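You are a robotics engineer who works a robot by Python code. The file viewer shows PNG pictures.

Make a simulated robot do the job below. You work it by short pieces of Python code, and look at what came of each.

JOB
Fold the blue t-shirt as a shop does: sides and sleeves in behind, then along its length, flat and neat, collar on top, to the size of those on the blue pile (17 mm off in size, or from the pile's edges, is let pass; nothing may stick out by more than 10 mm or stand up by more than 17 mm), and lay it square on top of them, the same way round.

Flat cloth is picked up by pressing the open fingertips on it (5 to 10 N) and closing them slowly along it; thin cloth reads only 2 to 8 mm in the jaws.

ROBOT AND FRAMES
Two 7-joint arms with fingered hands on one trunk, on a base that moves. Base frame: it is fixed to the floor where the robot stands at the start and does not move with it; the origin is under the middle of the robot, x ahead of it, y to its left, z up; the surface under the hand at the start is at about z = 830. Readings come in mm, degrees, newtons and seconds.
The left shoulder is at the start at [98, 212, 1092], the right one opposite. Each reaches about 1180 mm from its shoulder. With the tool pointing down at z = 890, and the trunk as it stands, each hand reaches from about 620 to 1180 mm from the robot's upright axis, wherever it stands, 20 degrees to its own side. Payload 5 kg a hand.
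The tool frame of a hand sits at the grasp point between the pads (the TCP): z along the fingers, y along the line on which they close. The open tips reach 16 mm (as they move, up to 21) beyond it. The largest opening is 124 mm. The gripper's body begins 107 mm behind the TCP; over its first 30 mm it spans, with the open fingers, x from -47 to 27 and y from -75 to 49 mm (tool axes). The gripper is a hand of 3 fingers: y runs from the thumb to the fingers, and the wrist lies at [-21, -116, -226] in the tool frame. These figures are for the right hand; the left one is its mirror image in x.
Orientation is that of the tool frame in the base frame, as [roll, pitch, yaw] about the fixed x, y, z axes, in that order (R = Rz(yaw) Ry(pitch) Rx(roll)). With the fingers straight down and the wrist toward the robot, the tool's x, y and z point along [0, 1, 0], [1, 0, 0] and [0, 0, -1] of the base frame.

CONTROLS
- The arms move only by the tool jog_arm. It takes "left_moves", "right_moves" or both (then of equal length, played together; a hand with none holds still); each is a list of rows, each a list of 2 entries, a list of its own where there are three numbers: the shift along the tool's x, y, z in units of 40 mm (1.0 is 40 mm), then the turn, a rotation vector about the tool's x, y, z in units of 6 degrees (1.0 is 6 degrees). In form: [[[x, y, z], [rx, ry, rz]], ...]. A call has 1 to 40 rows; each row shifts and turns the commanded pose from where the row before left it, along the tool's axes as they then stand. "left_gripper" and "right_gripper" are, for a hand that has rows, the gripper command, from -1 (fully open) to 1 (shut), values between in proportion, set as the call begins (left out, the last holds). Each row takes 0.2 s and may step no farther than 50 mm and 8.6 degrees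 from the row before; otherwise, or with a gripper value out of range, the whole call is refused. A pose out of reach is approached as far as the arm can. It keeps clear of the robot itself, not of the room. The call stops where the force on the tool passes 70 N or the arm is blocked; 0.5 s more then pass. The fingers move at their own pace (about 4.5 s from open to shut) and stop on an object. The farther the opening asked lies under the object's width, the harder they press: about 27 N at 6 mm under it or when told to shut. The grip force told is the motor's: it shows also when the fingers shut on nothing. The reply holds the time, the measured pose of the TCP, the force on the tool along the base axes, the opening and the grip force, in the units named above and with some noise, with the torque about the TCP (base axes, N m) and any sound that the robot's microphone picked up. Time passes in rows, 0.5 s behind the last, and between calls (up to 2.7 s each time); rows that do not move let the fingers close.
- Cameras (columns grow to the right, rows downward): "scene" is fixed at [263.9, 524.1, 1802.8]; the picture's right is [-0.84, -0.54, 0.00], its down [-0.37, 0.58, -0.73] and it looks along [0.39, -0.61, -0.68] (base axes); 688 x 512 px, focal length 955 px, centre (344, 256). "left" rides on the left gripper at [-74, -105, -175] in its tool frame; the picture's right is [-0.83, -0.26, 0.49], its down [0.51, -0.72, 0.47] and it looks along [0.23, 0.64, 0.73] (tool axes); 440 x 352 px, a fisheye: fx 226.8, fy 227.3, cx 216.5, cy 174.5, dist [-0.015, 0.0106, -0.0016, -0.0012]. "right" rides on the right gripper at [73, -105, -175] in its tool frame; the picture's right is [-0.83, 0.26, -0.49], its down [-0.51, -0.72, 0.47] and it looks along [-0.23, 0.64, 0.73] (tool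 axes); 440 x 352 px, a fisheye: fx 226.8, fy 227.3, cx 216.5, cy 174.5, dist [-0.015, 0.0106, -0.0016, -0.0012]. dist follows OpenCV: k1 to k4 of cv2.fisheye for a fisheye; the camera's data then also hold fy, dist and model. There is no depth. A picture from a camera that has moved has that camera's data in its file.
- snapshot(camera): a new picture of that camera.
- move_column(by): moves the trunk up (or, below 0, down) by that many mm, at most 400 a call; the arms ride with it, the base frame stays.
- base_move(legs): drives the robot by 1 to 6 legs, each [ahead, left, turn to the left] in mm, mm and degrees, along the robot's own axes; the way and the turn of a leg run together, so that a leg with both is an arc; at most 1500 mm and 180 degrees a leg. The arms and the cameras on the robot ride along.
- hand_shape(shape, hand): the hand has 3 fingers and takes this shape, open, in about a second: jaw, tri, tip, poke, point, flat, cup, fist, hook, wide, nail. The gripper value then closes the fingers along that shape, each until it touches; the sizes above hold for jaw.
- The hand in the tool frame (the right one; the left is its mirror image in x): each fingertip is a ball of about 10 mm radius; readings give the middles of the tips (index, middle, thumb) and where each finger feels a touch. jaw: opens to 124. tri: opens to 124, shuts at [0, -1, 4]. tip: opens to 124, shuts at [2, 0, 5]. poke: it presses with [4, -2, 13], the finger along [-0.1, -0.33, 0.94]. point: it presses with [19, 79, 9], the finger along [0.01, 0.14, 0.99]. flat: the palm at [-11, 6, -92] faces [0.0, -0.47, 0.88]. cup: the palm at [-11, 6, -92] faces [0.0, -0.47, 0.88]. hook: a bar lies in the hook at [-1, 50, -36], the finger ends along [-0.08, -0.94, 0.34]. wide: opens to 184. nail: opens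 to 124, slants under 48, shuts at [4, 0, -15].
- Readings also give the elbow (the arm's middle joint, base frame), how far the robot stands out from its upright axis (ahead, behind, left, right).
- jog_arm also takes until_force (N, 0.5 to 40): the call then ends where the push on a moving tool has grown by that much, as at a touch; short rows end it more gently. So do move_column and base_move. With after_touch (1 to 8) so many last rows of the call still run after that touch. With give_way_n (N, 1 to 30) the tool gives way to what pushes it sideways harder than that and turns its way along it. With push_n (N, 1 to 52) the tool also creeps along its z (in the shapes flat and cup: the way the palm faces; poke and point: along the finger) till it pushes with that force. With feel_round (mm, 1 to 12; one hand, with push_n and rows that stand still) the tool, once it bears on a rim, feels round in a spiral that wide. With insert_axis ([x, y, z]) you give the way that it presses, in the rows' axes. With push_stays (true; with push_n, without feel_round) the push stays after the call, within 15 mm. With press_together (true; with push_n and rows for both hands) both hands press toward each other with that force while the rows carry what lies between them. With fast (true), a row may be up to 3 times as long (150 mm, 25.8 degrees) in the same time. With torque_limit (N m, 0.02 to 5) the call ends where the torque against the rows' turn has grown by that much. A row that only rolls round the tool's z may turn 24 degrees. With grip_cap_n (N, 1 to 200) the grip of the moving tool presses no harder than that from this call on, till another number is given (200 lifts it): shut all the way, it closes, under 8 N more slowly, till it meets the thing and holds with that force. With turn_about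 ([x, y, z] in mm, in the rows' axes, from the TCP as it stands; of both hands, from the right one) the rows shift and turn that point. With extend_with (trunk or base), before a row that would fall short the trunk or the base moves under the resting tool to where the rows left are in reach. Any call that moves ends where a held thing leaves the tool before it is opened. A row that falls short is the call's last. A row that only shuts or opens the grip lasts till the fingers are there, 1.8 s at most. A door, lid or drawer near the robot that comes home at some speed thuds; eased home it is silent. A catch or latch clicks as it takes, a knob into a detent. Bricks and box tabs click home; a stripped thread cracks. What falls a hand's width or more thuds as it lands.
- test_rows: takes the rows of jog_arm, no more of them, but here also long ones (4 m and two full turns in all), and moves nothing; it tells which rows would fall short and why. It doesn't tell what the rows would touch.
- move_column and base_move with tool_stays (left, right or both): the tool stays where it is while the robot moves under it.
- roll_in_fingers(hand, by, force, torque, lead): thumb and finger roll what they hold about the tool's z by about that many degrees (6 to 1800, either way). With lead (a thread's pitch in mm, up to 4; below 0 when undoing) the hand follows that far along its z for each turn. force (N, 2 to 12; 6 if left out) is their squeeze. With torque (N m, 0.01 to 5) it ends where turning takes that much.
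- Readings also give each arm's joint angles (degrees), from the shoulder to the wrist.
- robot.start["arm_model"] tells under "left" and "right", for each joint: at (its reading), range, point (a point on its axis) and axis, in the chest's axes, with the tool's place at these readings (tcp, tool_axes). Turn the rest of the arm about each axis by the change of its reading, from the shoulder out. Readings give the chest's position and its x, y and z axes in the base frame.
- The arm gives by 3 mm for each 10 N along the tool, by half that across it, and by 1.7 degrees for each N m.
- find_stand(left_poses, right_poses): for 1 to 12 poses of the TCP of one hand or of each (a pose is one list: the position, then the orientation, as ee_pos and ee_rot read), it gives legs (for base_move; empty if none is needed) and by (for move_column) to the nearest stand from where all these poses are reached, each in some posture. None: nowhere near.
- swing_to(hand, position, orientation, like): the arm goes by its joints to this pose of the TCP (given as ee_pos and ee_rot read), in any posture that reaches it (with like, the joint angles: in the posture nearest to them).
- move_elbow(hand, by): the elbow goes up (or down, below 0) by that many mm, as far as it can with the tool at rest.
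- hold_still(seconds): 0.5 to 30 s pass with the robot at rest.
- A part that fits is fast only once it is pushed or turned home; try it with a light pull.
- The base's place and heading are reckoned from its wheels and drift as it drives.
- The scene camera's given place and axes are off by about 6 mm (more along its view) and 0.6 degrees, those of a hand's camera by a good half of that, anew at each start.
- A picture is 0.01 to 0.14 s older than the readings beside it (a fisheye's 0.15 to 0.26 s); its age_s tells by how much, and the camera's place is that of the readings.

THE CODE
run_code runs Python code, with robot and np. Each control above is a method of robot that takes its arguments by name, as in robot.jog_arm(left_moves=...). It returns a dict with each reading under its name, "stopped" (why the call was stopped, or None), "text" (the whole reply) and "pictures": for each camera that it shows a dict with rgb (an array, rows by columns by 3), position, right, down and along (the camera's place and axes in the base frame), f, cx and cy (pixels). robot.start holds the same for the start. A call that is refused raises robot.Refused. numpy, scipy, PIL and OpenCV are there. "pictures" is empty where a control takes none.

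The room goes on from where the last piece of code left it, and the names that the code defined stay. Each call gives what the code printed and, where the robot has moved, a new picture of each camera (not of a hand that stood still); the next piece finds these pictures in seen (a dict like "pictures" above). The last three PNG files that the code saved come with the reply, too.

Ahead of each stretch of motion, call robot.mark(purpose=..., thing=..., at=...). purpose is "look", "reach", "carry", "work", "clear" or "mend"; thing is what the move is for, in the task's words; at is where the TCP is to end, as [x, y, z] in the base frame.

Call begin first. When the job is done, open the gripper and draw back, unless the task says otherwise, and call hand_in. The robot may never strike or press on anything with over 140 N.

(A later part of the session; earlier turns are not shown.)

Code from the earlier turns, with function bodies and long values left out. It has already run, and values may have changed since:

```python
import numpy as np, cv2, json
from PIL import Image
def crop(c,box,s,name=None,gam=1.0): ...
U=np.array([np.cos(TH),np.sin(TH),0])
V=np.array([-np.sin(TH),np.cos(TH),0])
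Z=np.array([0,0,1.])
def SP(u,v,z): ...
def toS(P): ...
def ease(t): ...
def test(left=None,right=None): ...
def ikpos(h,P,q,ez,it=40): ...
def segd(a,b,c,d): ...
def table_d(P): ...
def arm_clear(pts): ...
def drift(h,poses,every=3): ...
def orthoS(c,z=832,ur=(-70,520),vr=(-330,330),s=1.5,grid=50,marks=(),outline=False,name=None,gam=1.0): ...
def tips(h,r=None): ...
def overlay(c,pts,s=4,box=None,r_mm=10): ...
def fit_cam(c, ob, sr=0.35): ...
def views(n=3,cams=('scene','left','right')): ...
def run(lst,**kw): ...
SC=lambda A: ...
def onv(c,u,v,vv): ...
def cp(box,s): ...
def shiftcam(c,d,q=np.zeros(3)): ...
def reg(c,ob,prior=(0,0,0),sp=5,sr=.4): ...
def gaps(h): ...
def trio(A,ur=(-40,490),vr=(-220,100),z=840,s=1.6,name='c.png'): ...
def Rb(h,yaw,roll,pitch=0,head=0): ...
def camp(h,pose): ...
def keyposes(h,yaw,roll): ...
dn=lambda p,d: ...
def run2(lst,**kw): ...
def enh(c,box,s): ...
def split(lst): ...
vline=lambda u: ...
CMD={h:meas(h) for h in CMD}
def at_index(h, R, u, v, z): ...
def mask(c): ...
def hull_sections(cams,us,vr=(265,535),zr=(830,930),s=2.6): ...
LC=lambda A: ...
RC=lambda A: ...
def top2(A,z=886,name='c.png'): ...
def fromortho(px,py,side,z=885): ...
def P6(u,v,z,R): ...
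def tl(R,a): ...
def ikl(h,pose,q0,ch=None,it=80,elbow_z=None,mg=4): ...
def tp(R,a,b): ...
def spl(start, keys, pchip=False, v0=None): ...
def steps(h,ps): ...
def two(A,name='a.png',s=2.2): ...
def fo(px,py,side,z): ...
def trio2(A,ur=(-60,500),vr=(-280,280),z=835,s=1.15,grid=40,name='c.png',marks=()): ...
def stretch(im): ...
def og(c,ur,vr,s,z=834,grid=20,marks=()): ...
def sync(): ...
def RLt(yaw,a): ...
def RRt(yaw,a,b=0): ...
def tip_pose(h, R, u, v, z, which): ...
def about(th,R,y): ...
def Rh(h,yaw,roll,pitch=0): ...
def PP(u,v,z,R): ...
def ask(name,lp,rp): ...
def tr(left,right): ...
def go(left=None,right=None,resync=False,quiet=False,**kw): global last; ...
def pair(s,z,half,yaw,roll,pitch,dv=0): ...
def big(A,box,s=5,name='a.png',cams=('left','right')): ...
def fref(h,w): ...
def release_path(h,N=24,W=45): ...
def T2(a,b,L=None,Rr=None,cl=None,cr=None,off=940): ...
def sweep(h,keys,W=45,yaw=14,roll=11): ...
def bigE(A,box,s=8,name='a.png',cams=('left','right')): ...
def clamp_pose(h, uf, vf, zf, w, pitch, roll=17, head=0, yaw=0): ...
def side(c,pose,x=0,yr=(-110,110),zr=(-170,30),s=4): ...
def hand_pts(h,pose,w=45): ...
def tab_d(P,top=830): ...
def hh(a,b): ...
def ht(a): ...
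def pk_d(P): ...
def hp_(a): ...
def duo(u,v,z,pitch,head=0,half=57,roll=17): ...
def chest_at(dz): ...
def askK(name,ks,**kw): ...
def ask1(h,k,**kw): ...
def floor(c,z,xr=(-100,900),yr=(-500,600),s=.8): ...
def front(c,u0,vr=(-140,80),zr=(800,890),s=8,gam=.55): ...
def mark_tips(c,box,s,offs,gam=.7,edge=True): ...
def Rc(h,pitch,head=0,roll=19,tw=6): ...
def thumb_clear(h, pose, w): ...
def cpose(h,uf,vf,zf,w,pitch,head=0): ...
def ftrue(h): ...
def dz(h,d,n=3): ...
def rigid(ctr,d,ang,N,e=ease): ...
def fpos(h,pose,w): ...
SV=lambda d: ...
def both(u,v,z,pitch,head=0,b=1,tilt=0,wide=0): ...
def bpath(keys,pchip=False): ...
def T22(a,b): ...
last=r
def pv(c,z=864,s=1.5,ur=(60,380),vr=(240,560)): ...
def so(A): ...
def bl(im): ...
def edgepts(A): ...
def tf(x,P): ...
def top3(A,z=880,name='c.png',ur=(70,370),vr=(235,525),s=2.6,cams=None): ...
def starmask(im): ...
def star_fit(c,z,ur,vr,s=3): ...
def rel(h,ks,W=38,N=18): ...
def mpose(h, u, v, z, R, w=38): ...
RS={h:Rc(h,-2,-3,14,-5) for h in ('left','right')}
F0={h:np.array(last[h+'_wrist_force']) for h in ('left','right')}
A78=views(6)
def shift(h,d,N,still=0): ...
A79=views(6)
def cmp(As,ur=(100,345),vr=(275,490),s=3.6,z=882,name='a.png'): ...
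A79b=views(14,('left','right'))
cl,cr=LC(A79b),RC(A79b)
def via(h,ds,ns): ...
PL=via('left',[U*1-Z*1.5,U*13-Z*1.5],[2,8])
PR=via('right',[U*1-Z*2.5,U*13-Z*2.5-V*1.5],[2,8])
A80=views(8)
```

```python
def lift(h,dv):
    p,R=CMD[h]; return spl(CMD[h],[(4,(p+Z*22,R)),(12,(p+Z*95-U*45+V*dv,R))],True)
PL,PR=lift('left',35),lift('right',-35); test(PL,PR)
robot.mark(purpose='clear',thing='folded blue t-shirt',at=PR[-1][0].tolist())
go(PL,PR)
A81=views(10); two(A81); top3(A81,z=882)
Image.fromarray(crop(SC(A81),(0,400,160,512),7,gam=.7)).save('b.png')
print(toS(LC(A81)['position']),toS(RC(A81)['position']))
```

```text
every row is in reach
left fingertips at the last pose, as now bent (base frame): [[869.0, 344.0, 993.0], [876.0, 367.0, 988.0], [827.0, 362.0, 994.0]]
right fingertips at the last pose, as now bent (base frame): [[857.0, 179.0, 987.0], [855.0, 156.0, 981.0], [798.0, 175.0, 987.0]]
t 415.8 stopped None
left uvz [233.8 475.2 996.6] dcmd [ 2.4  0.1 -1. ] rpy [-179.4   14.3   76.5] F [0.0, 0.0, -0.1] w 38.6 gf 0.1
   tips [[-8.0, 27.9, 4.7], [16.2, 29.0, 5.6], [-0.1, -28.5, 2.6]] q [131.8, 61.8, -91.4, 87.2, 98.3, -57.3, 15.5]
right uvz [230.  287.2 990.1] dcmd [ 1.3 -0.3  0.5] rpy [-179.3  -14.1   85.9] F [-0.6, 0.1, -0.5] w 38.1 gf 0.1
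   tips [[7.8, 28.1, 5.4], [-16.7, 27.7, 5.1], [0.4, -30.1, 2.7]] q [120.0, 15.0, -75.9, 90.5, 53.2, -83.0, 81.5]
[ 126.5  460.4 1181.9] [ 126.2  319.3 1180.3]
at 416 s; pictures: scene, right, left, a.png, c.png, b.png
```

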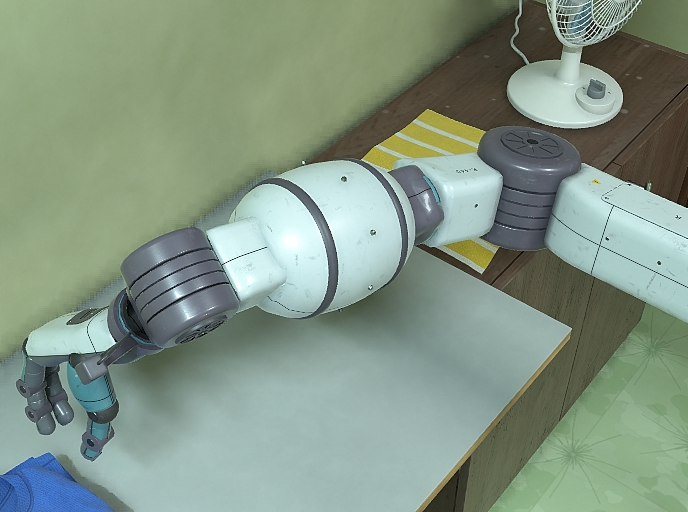

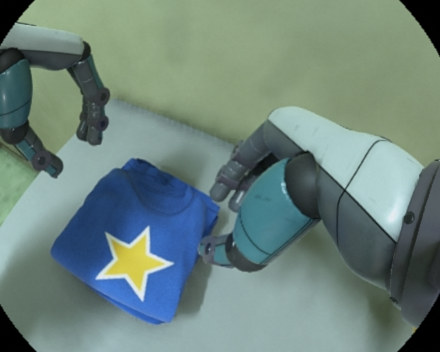

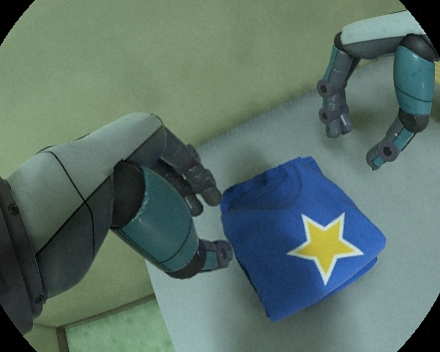

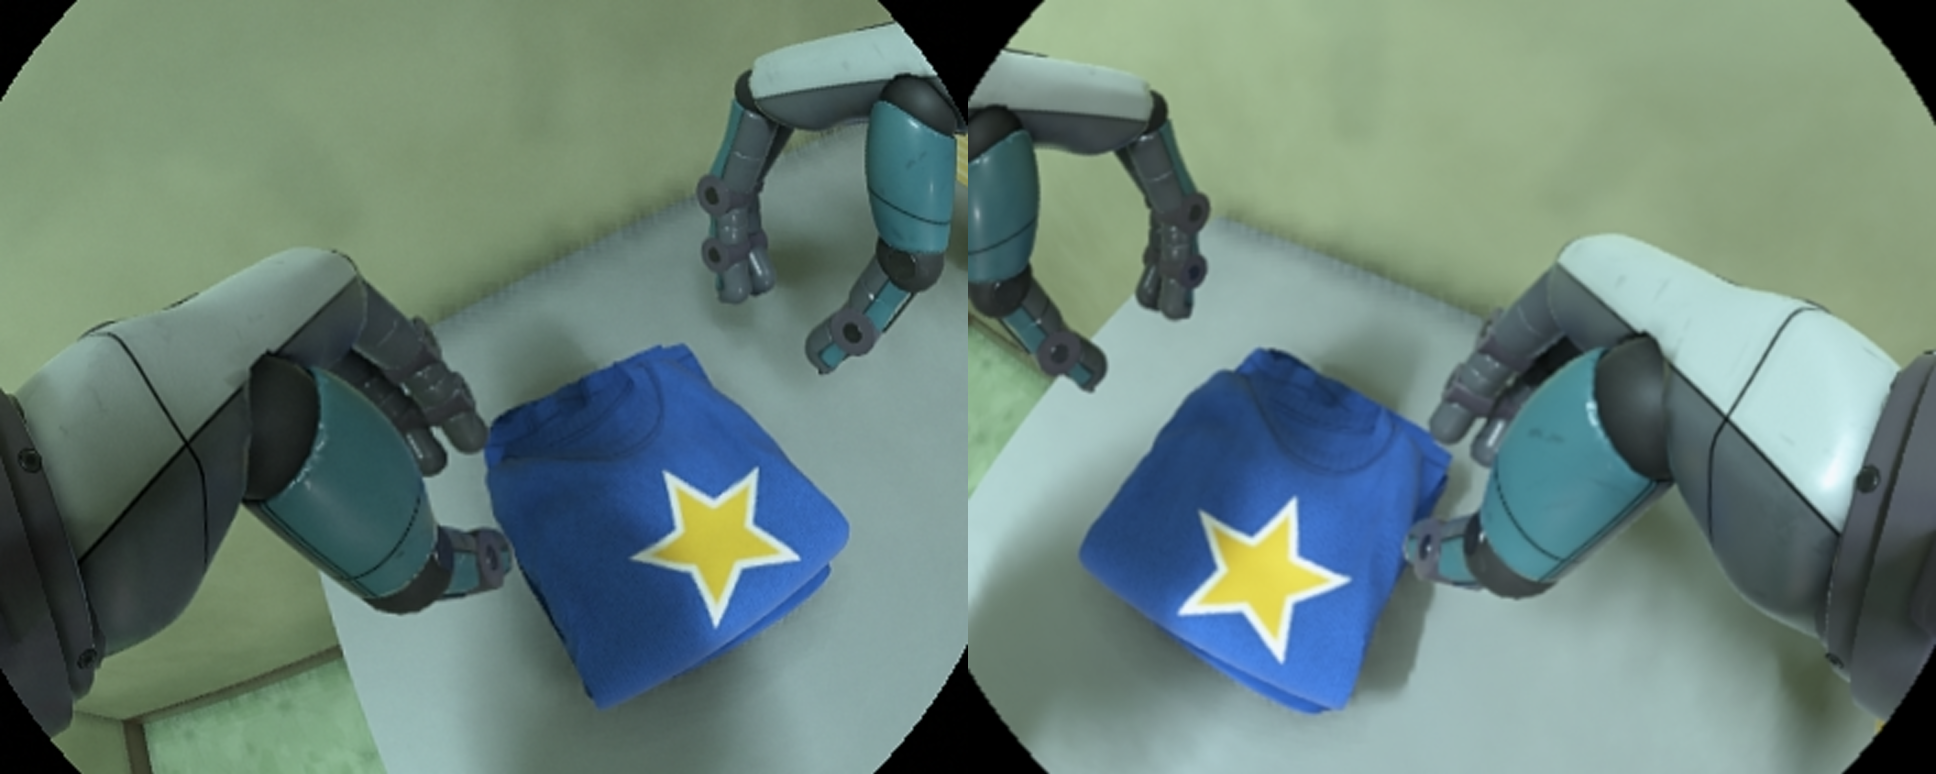

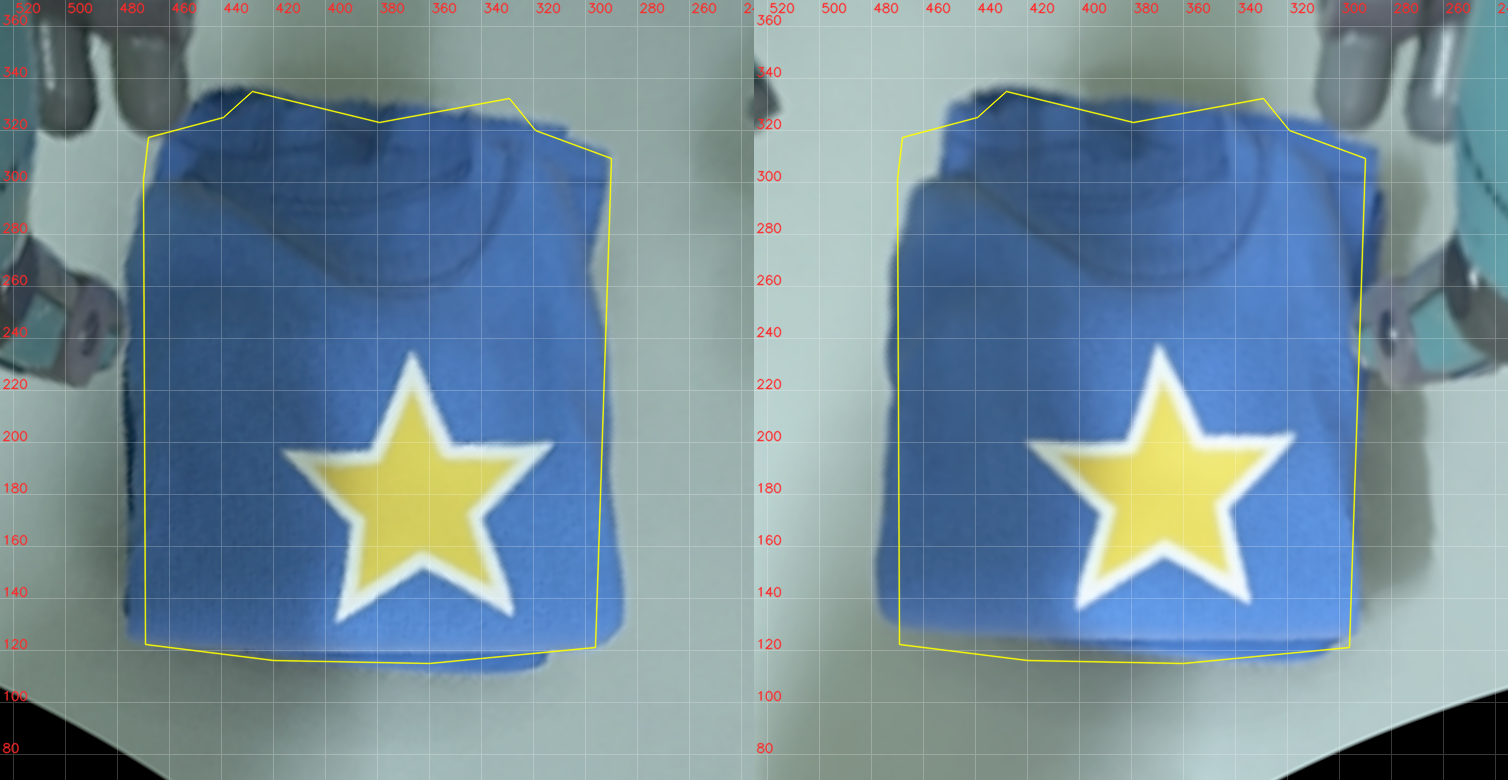

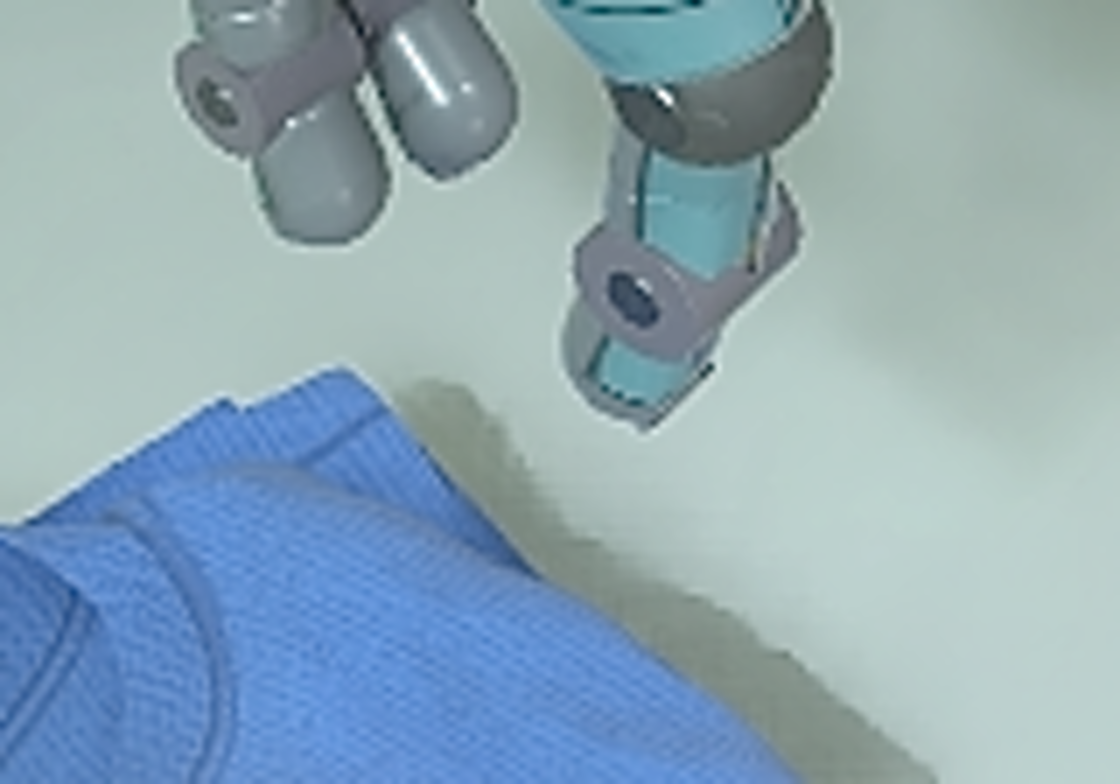

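```python
A81=views(20,('left','right')); cl,cr=LC(A81),RC(A81)
Image.fromarray(np.vstack([og(c,(235,345),(275,490),7.5,z=882) for c in (cl,cr)])).save('a.png')
Image.fromarray(np.hstack([enh(cl,(212,148,322,232),8.5),enh(cr,(100,148,225,232),8.5)])).save('b.png')
```

```text
at 416 s; pictures: a.png, b.png
```

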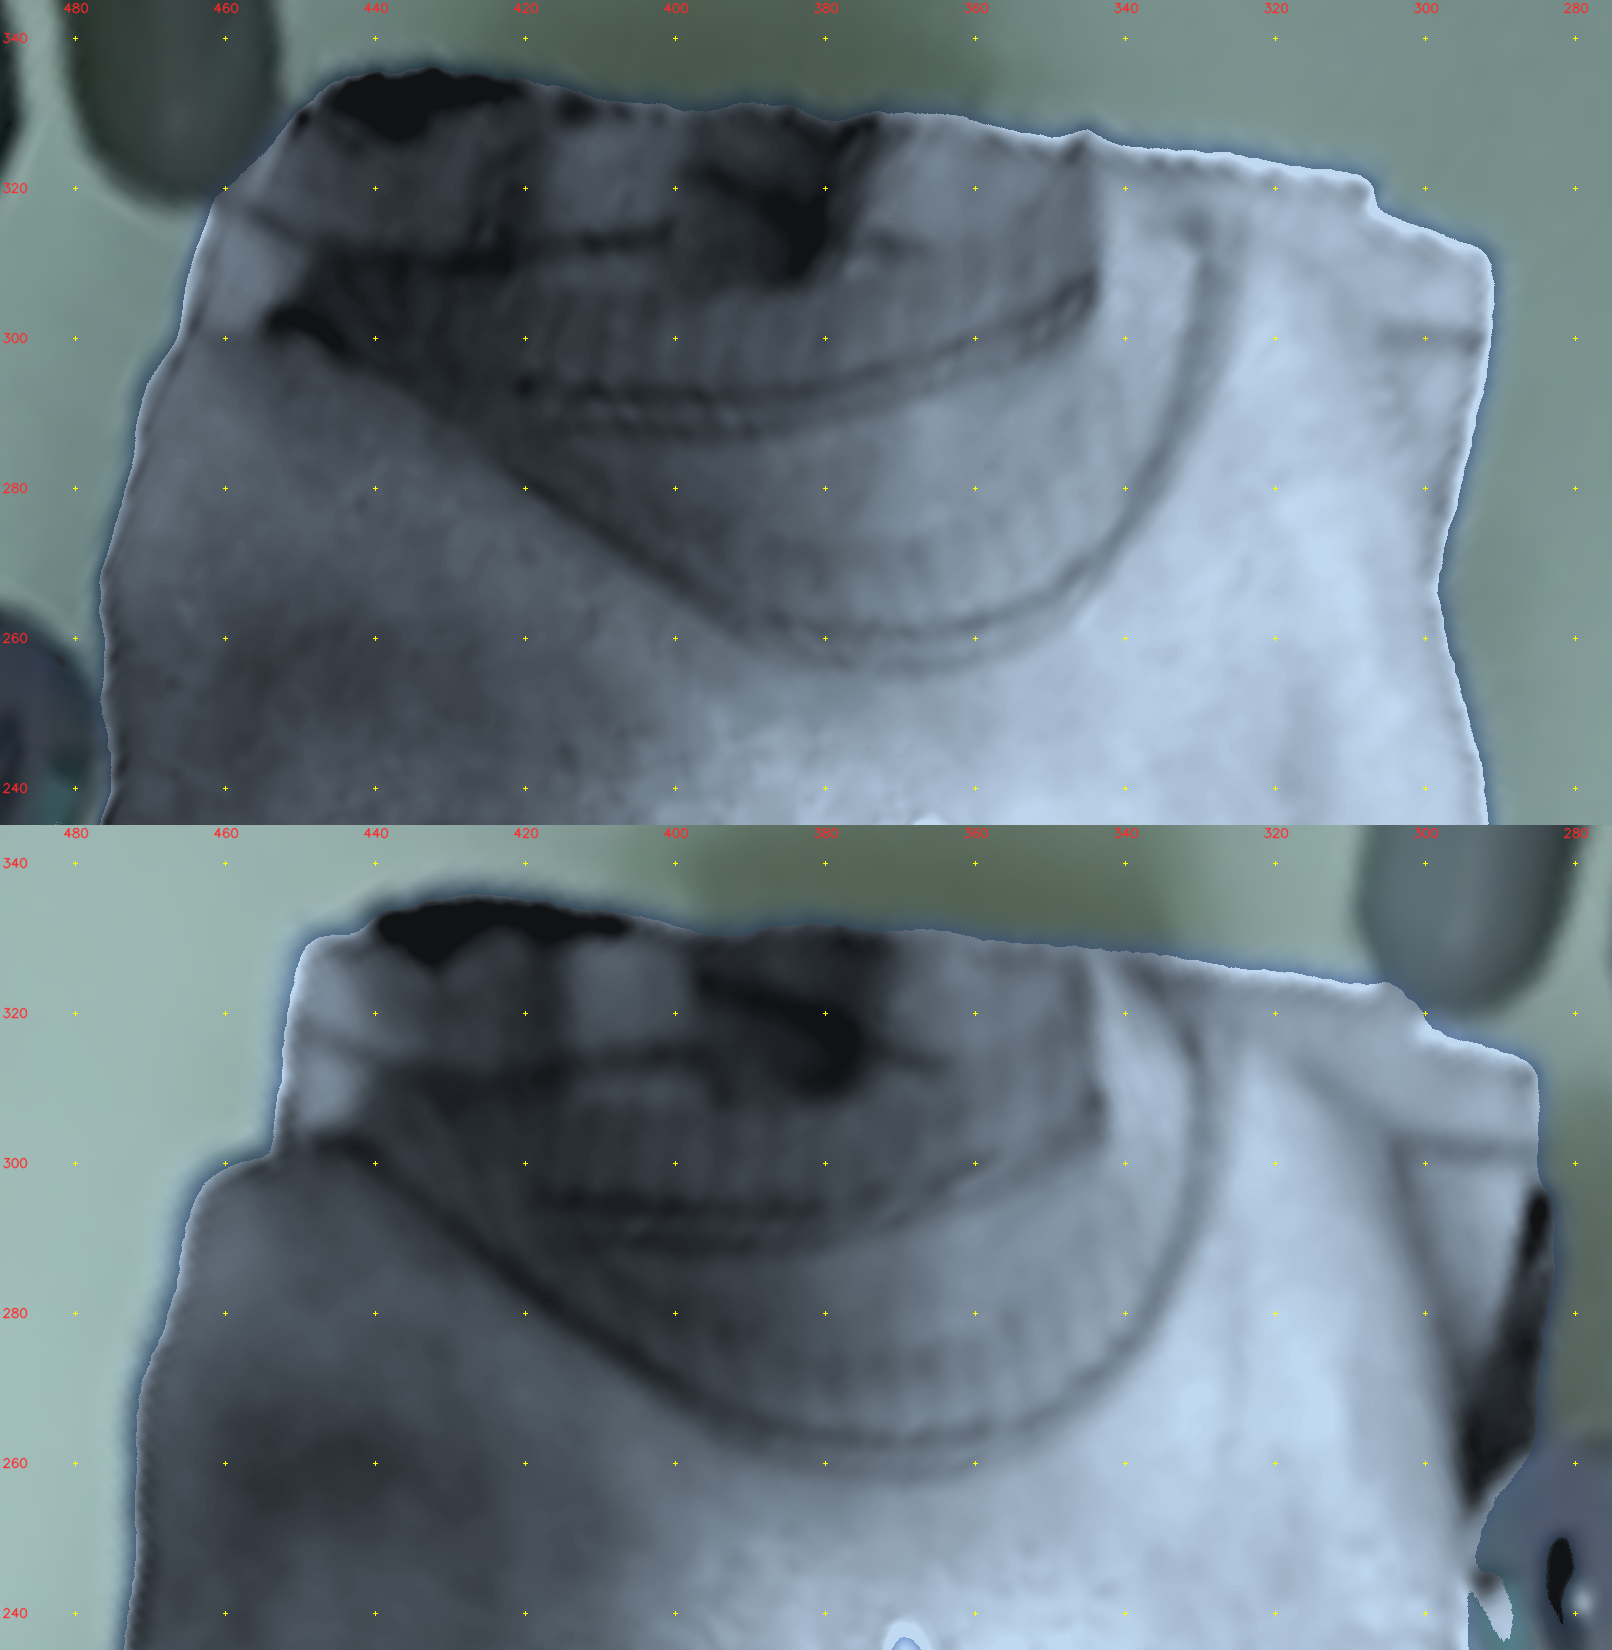

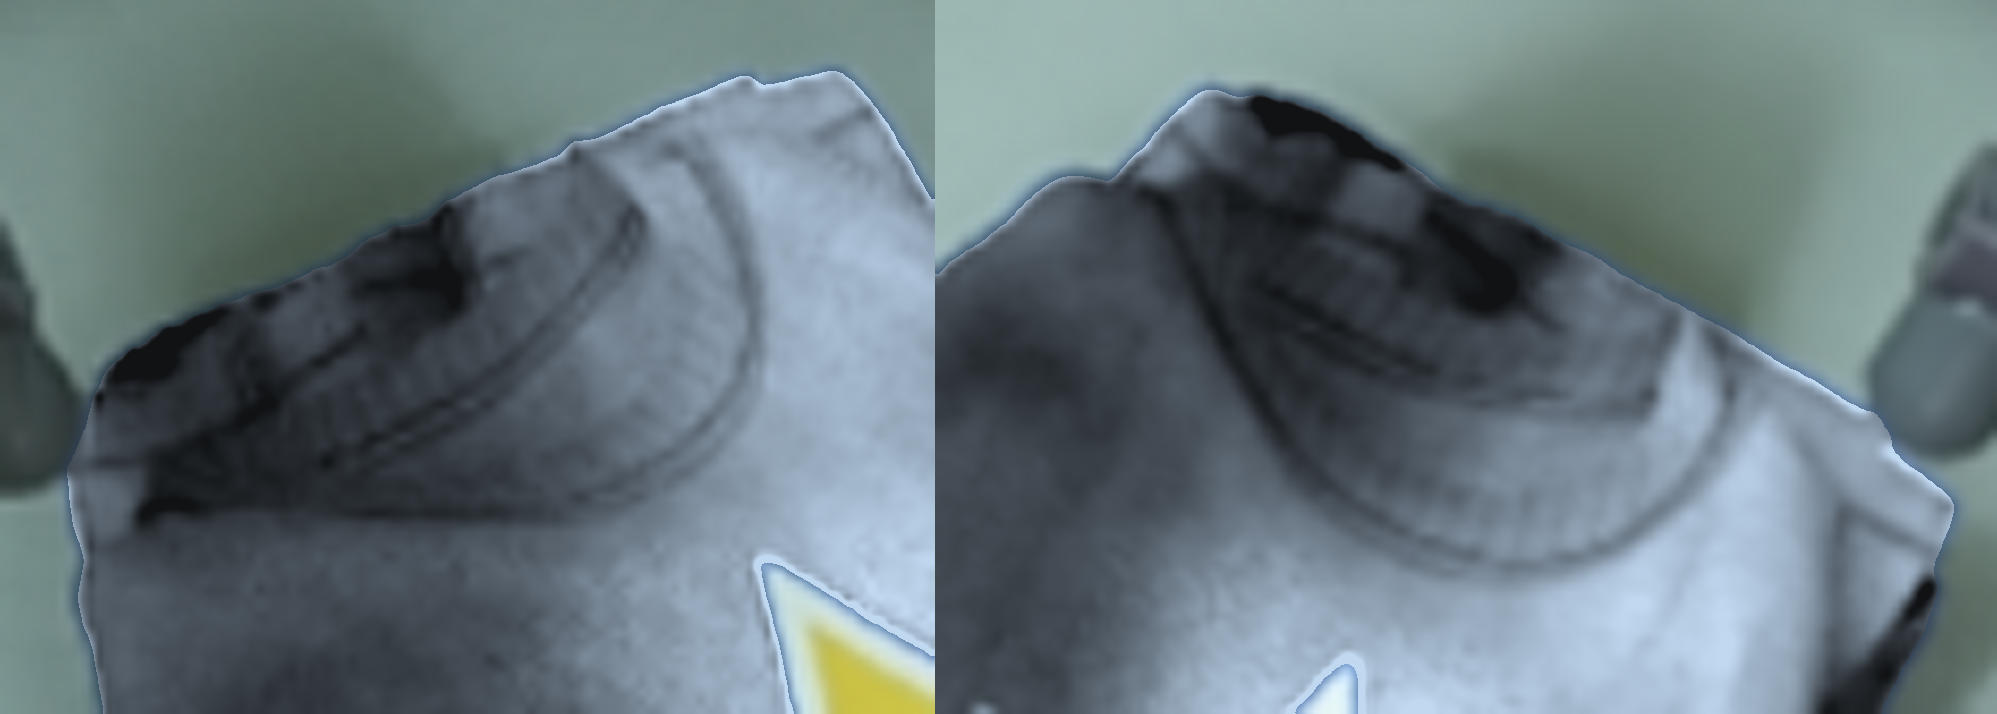

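```python
R1=Rc('left',-12,-3,4,-5)
e1=mpose('left',298,433,895,R1)
PL=spl(CMD['left'],[(7,mpose('left',294,437,918,R1)),(11,e1)],True)
print(min(hh(hand_pts('left',p,38),hand_pts('right',CMD['right'],38)) for p in PL)); test(PL)
robot.mark(purpose='mend',thing='collar of the blue t-shirt',at=mpose('left',298,433,886,R1)[0].tolist())
go(PL)
F0['left']=np.array(last['left_wrist_force'])
go([mpose('left',298,433,895-1.3*i,R1) for i in range(1,12)],until_force=2)
print(ftrue('left'),np.array(last['left_wrist_force'])-F0['left'])
A82=views(8,('left','right'))
cmp([A81,A82],ur=(235,345),vr=(330,490),s=5.5)
```

```text
(64, 'cam', 'cam')
every row is in reach
left fingertips at the last pose, as now bent (base frame): [[908.0, 287.0, 899.0], [914.0, 310.0, 897.0], [856.0, 308.0, 912.0]]
t 418.5 stopped None
left uvz [272.4 421.9 908.7] dcmd [ 1.4 -0.7 -1.4] rpy [-168.6    5.1   77.1] F [-0.3, -0.4, -0.1] w 38.6 gf 0.1
   tips [[-8.0, 27.9, 4.7], [16.2, 29.0, 5.6], [-0.1, -28.5, 2.6]] q [130.7, 49.4, -98.2, 80.3, 91.4, -61.9, 19.7]
right uvz [230.  287.2 989.7] dcmd [ 1.3 -0.3  0.1] rpy [-179.3  -14.1   85.9] F [-0.6, 0.2, -0.3] w 38.1 gf 0.0
   tips [[7.8, 28.1, 5.4], [-16.7, 27.7, 5.1], [0.4, -30.1, 2.7]] q [120.1, 14.9, -75.8, 90.5, 53.2, -83.0, 81.5]
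t 420.6 stopped stopped in row 8 (left hand): the force on the tool changed by as much as was asked; the commanded pose now lies on the row's line, as far along as the tool got
left uvz [273.  422.1 902.1] dcmd [ 2.  -0.5  6.3] rpy [-168.7    5.1   77.2] F [0.2, 0.2, 1.6] w 38.6 gf 0.1
   tips [[-8.0, 27.9, 4.7], [15.2, 28.6, 5.2], [-0.1, -28.5, 2.6]] q [130.1, 49.4, -98.1, 80.3, 90.9, -61.4, 19.8]
right uvz [229.9 287.3 989.7] dcmd [ 1.2 -0.2  0.1] rpy [-179.3  -14.1   85.9] F [-0.5, 0.2, -0.2] w 38.1 gf 0.1
   tips [[7.8, 28.1, 5.4], [-16.7, 27.7, 5.1], [0.4, -30.1, 2.7]] q [120.1, 14.9, -75.8, 90.5, 53.2, -83.0, 81.5]
[array([296.1, 409. , 889.8]), array([299.6, 431.8, 887.1]), array([242.8, 424.9, 902.1])] [0.5 0.6 1.7]
at 421 s; pictures: scene, left, a.png
```

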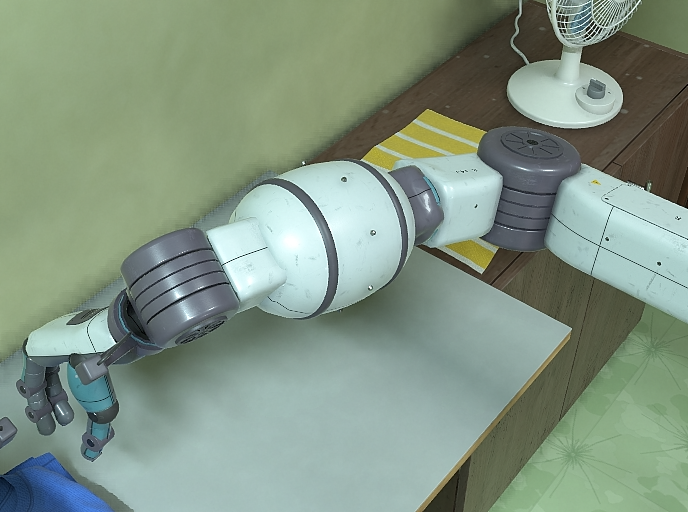

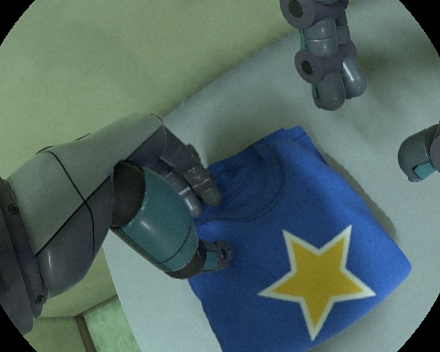

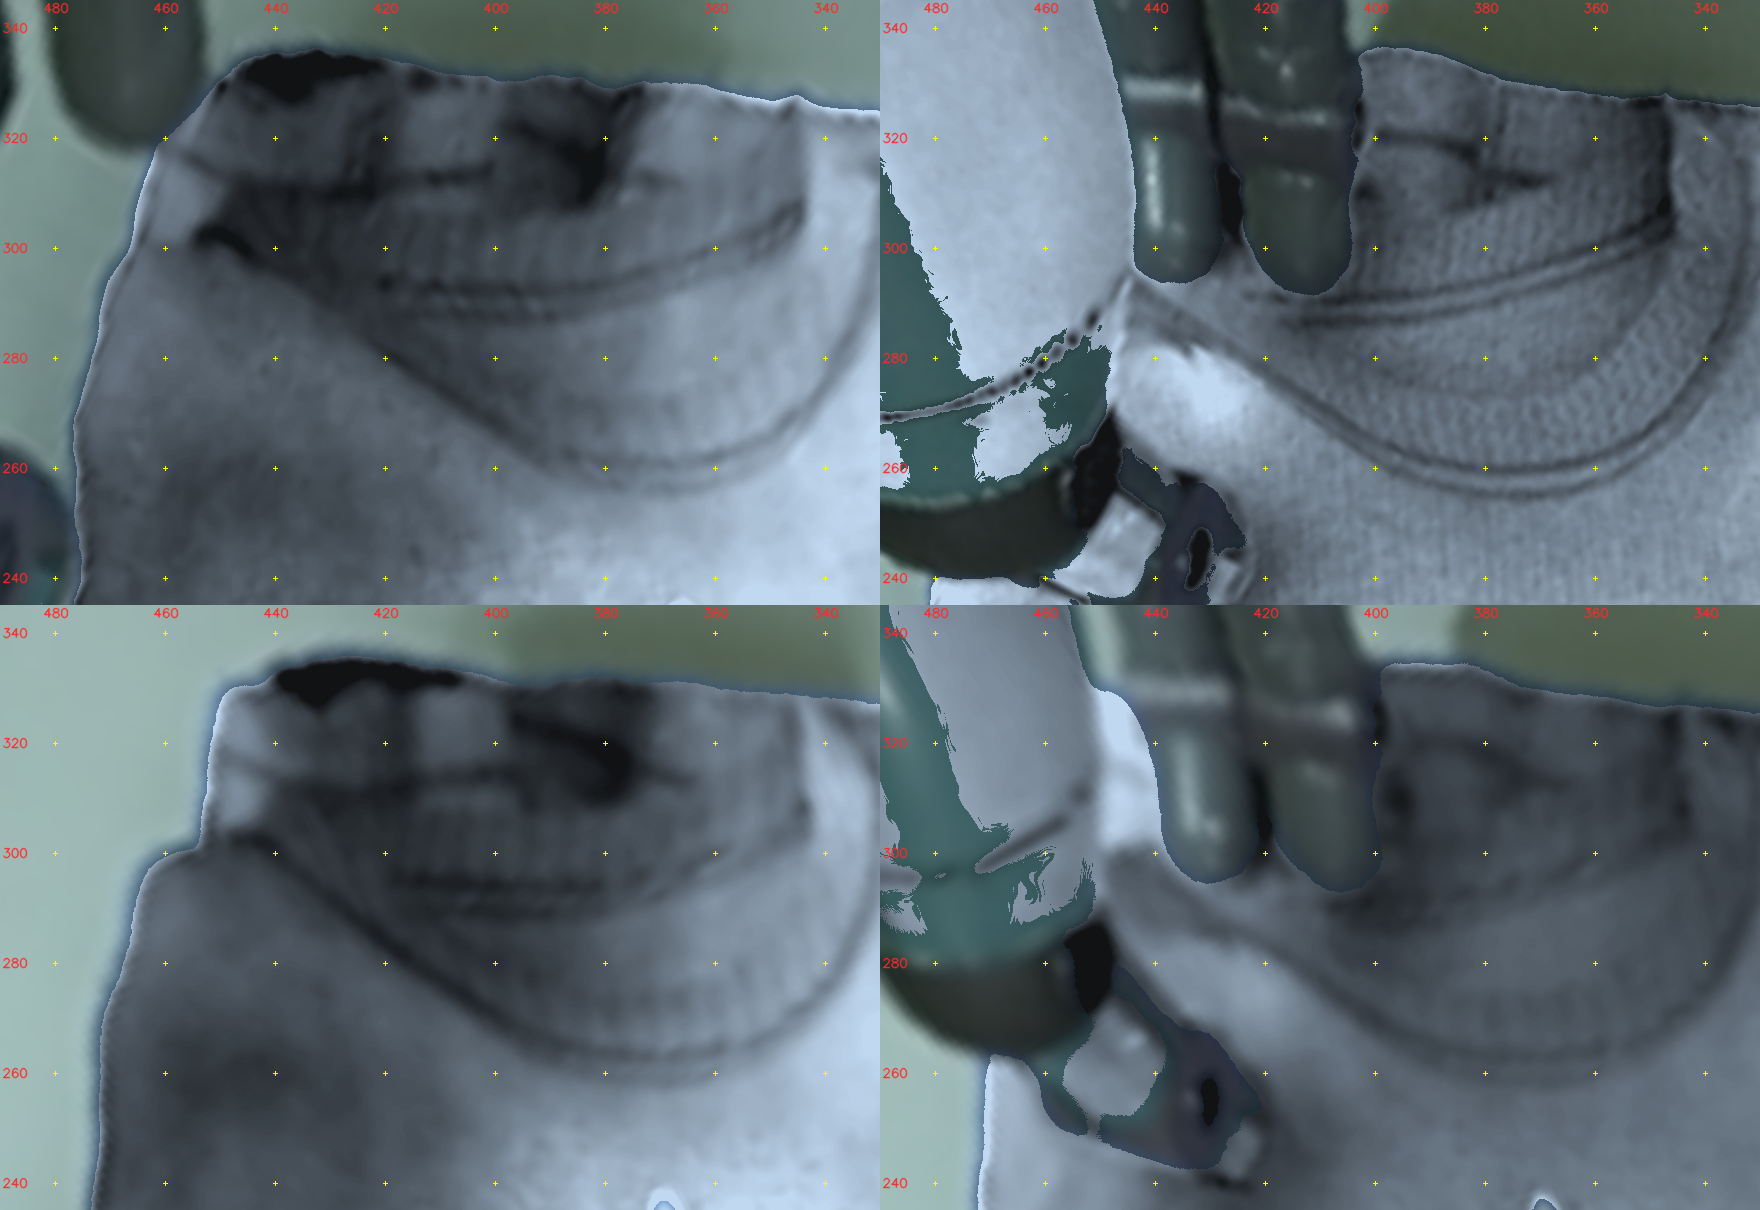

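```python
CMD['left']=(CMD['left'][0],R1)
robot.mark(purpose='mend',thing='collar of the blue t-shirt',at=(CMD['left'][0]+U*17).tolist())
go([CMD['left']]+shift('left',U*10,6),push_n=2.8,resync=True)
print(ftrue('left'),np.array(last['left_wrist_force'])-F0['left'])
A83=views(8,('left','right'))
cmp([A82,A83],ur=(235,345),vr=(330,490),s=5.5)
for A in (A81,A82,A83): print(star_fit(RC(A),890,(90,250),(290,440)))
top3(A83,z=882)
```

```text
t 422.5 stopped None
left uvz [281.2 421.2 900.7] dcmd [-1.9 -0.7 -1.4] rpy [-168.7    5.1   77.2] F [-2.5, 1.1, 4.7] w 36.6 gf 0.0
   tips [[-9.5, 28.2, 5.8], [15.3, 26.8, 4.9], [-0.1, -30.1, 3.4]] q [129.6, 48.3, -97.7, 78.4, 91.1, -61.4, 19.1]
right uvz [229.2 287.3 990.4] dcmd [ 0.5 -0.1  0.8] rpy [-179.3  -14.1   85.9] F [-0.4, 0.2, -0.4] w 38.1 gf 0.1
   tips [[7.8, 28.1, 5.4], [-16.7, 27.7, 5.1], [0.4, -30.1, 2.7]] q [120.1, 14.9, -75.8, 90.5, 53.2, -83.0, 81.5]
[array([304.2, 406.5, 887.4]), array([306.1, 431.3, 886.3]), array([249.3, 424.1, 900.3])] [-2.2  1.5  4.8]
{'area': 2191, 'u': np.float64(179.7), 'v': np.float64(365.6), 'ang': np.float64(1.0)}
{'area': 2266, 'u': np.float64(180.0), 'v': np.float64(365.4), 'ang': np.float64(0.9)}
{'area': 2257, 'u': np.float64(183.7), 'v': np.float64(365.9), 'ang': np.float64(1.0)}
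at 422 s; pictures: scene, left, a.png, c.png
```

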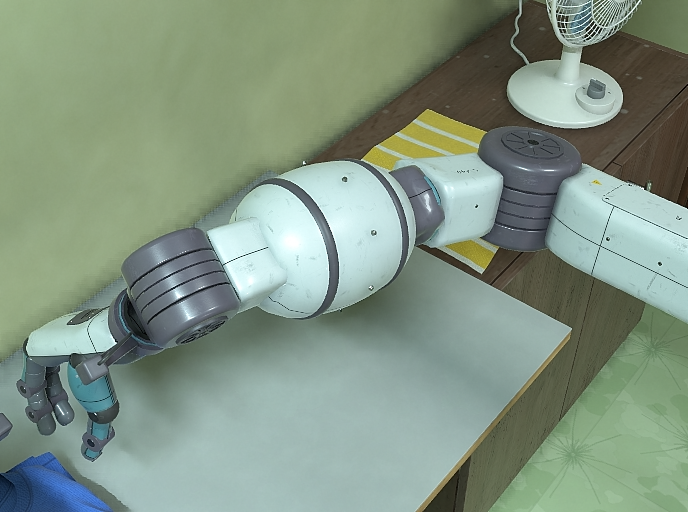

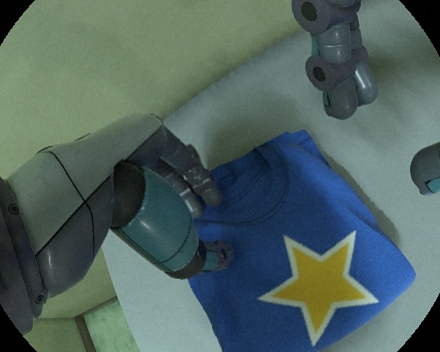

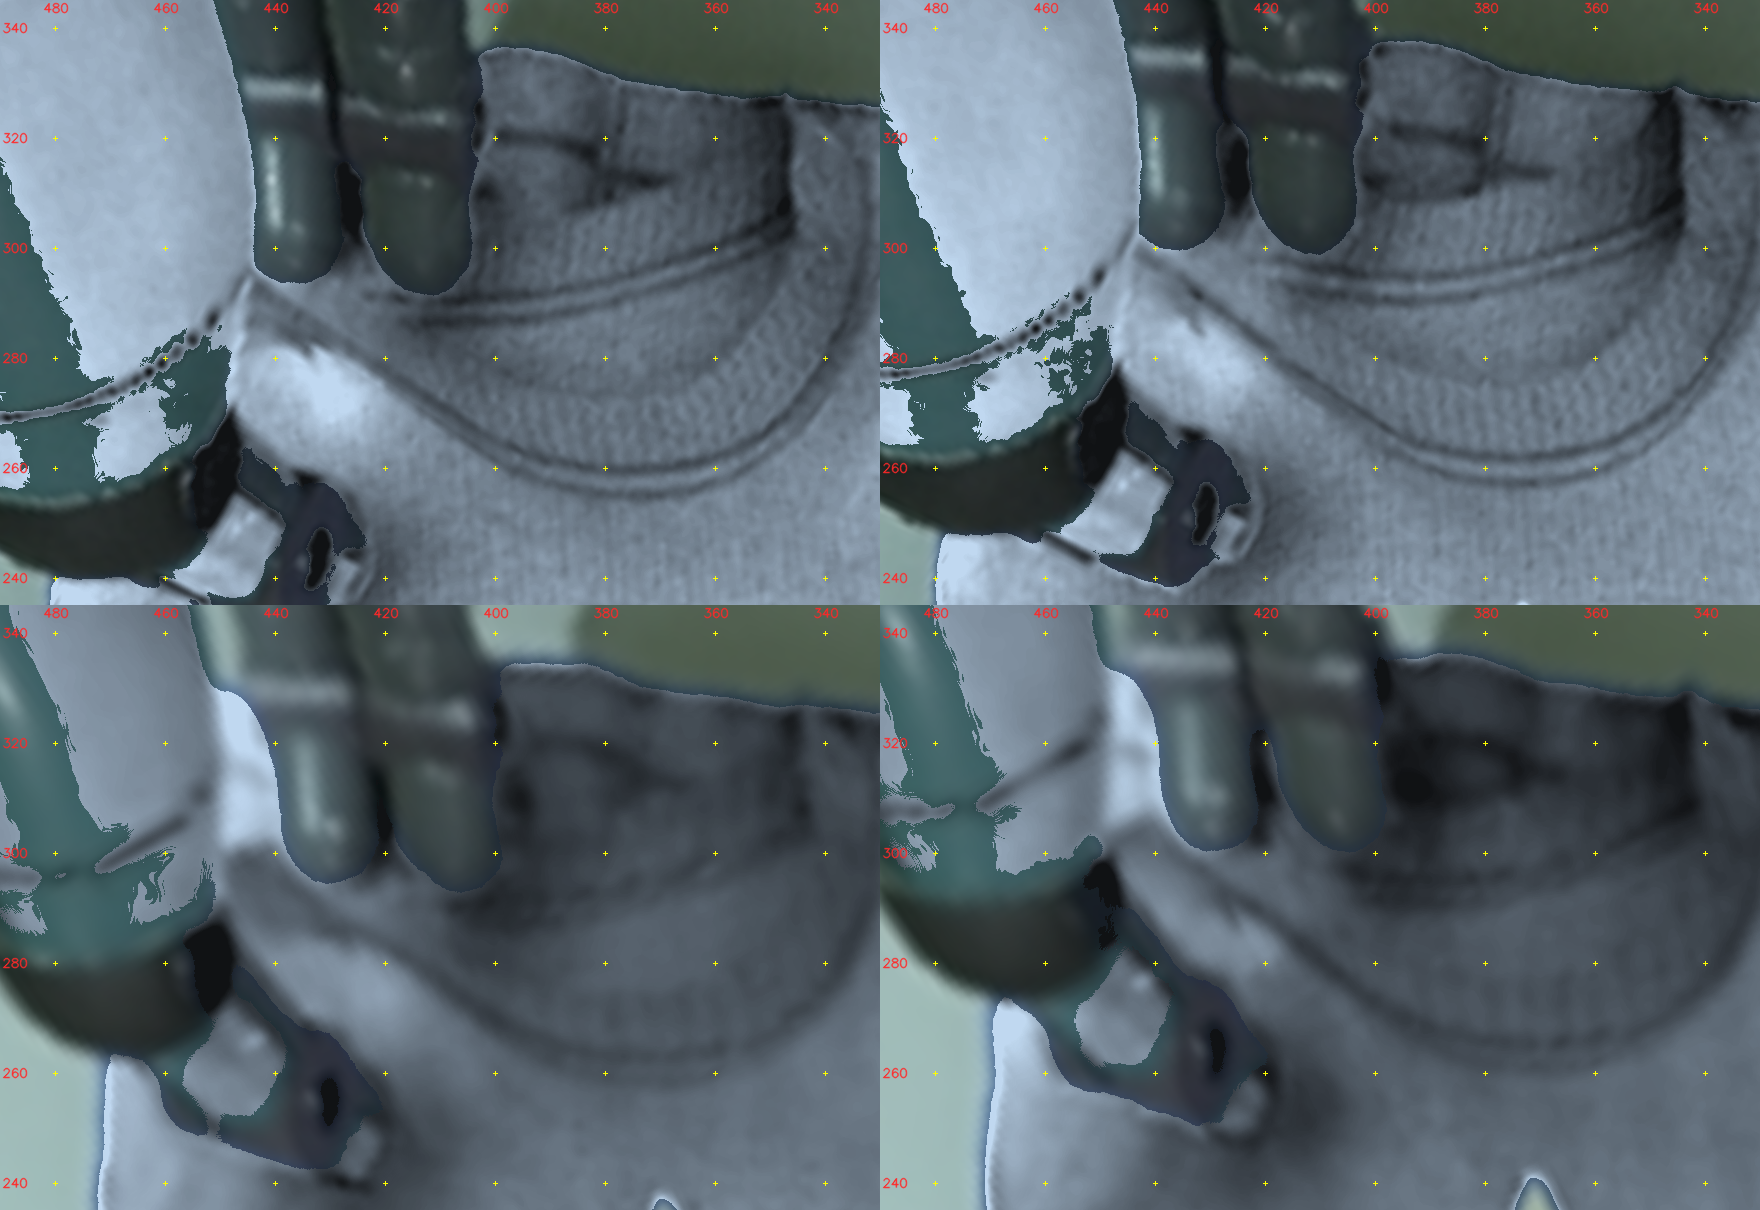

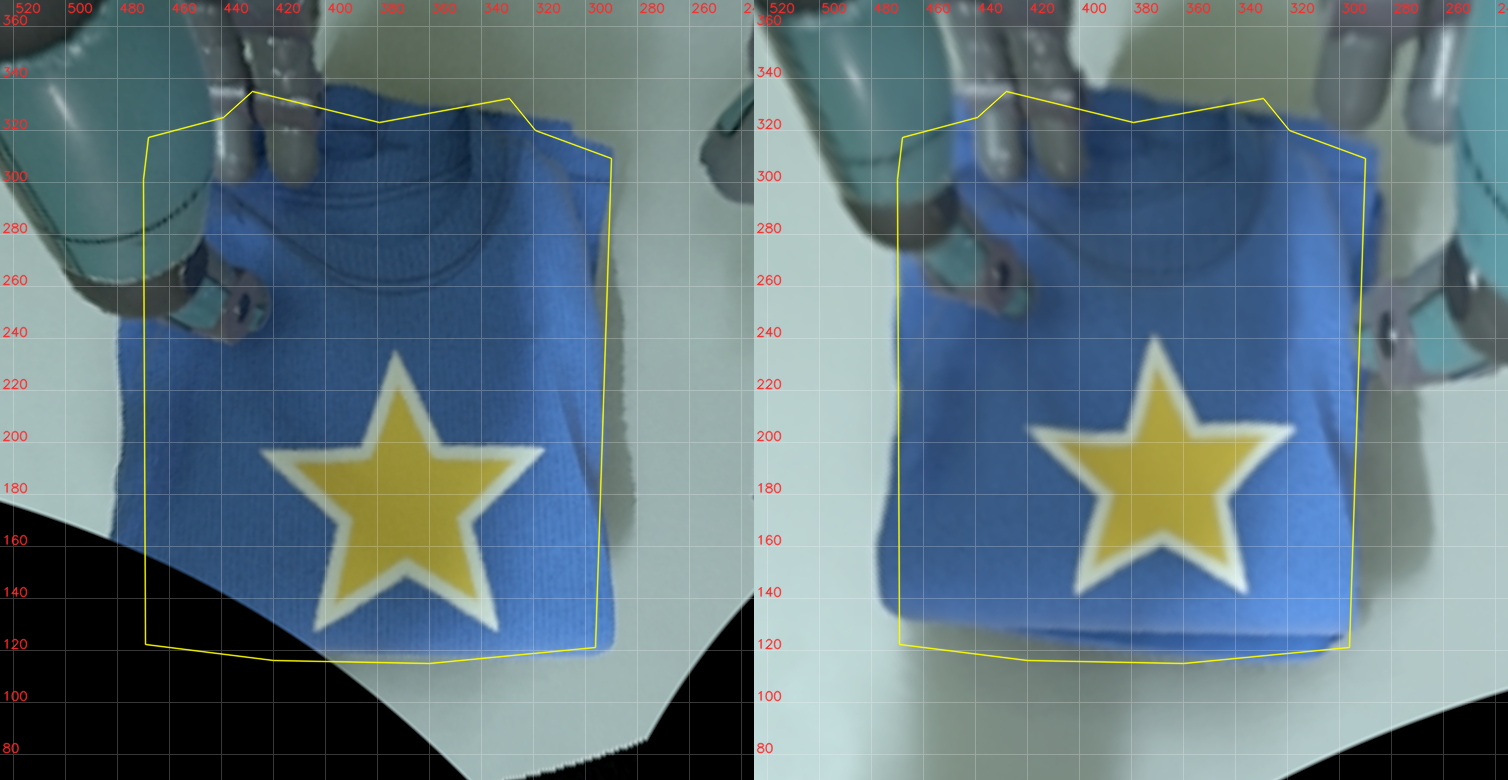

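```python
CMD['left']=(CMD['left'][0],R1)
PL=spl(CMD['left'],[(4,(CMD['left'][0]+Z*22,R1)),(12,(SP(232,476,997),RS['left']))],True); test(PL)
robot.mark(purpose='clear',thing='folded blue t-shirt',at=PL[-1][0].tolist())
go(PL)
A84=views(16); two(A84); top3(A84,z=882); cl,cr=LC(A84),RC(A84)
Image.fromarray(np.vstack([og(c,(235,345),(275,490),7.5,z=882) for c in (cl,cr)])).save('b.png')
```

```text
every row is in reach
left fingertips at the last pose, as now bent (base frame): [[875.0, 344.0, 992.0], [879.0, 367.0, 986.0], [821.0, 366.0, 993.0]]
t 425.4 stopped None
left uvz [233.1 476.1 995. ] dcmd [ 1.1 -0.  -2. ] rpy [-179.4   14.2   76.6] F [-0.2, -0.4, 0.2] w 38.2 gf 0.0
   tips [[-8.9, 29.1, 4.9], [15.9, 28.9, 5.0], [1.4, -30.7, 2.5]] q [130.5, 61.9, -90.0, 87.3, 97.5, -57.5, 15.7]
right uvz [230.2 287.2 989.8] dcmd [ 1.5 -0.3  0.2] rpy [-179.2  -14.1   85.9] F [-0.5, 0.2, -0.5] w 38.1 gf 0.1
   tips [[7.8, 28.1, 5.4], [-16.7, 27.7, 5.1], [0.4, -30.1, 2.7]] q [119.8, 15.0, -76.0, 90.4, 53.1, -82.8, 81.5]
at 425 s; pictures: scene, left, a.png, c.png, b.png
```

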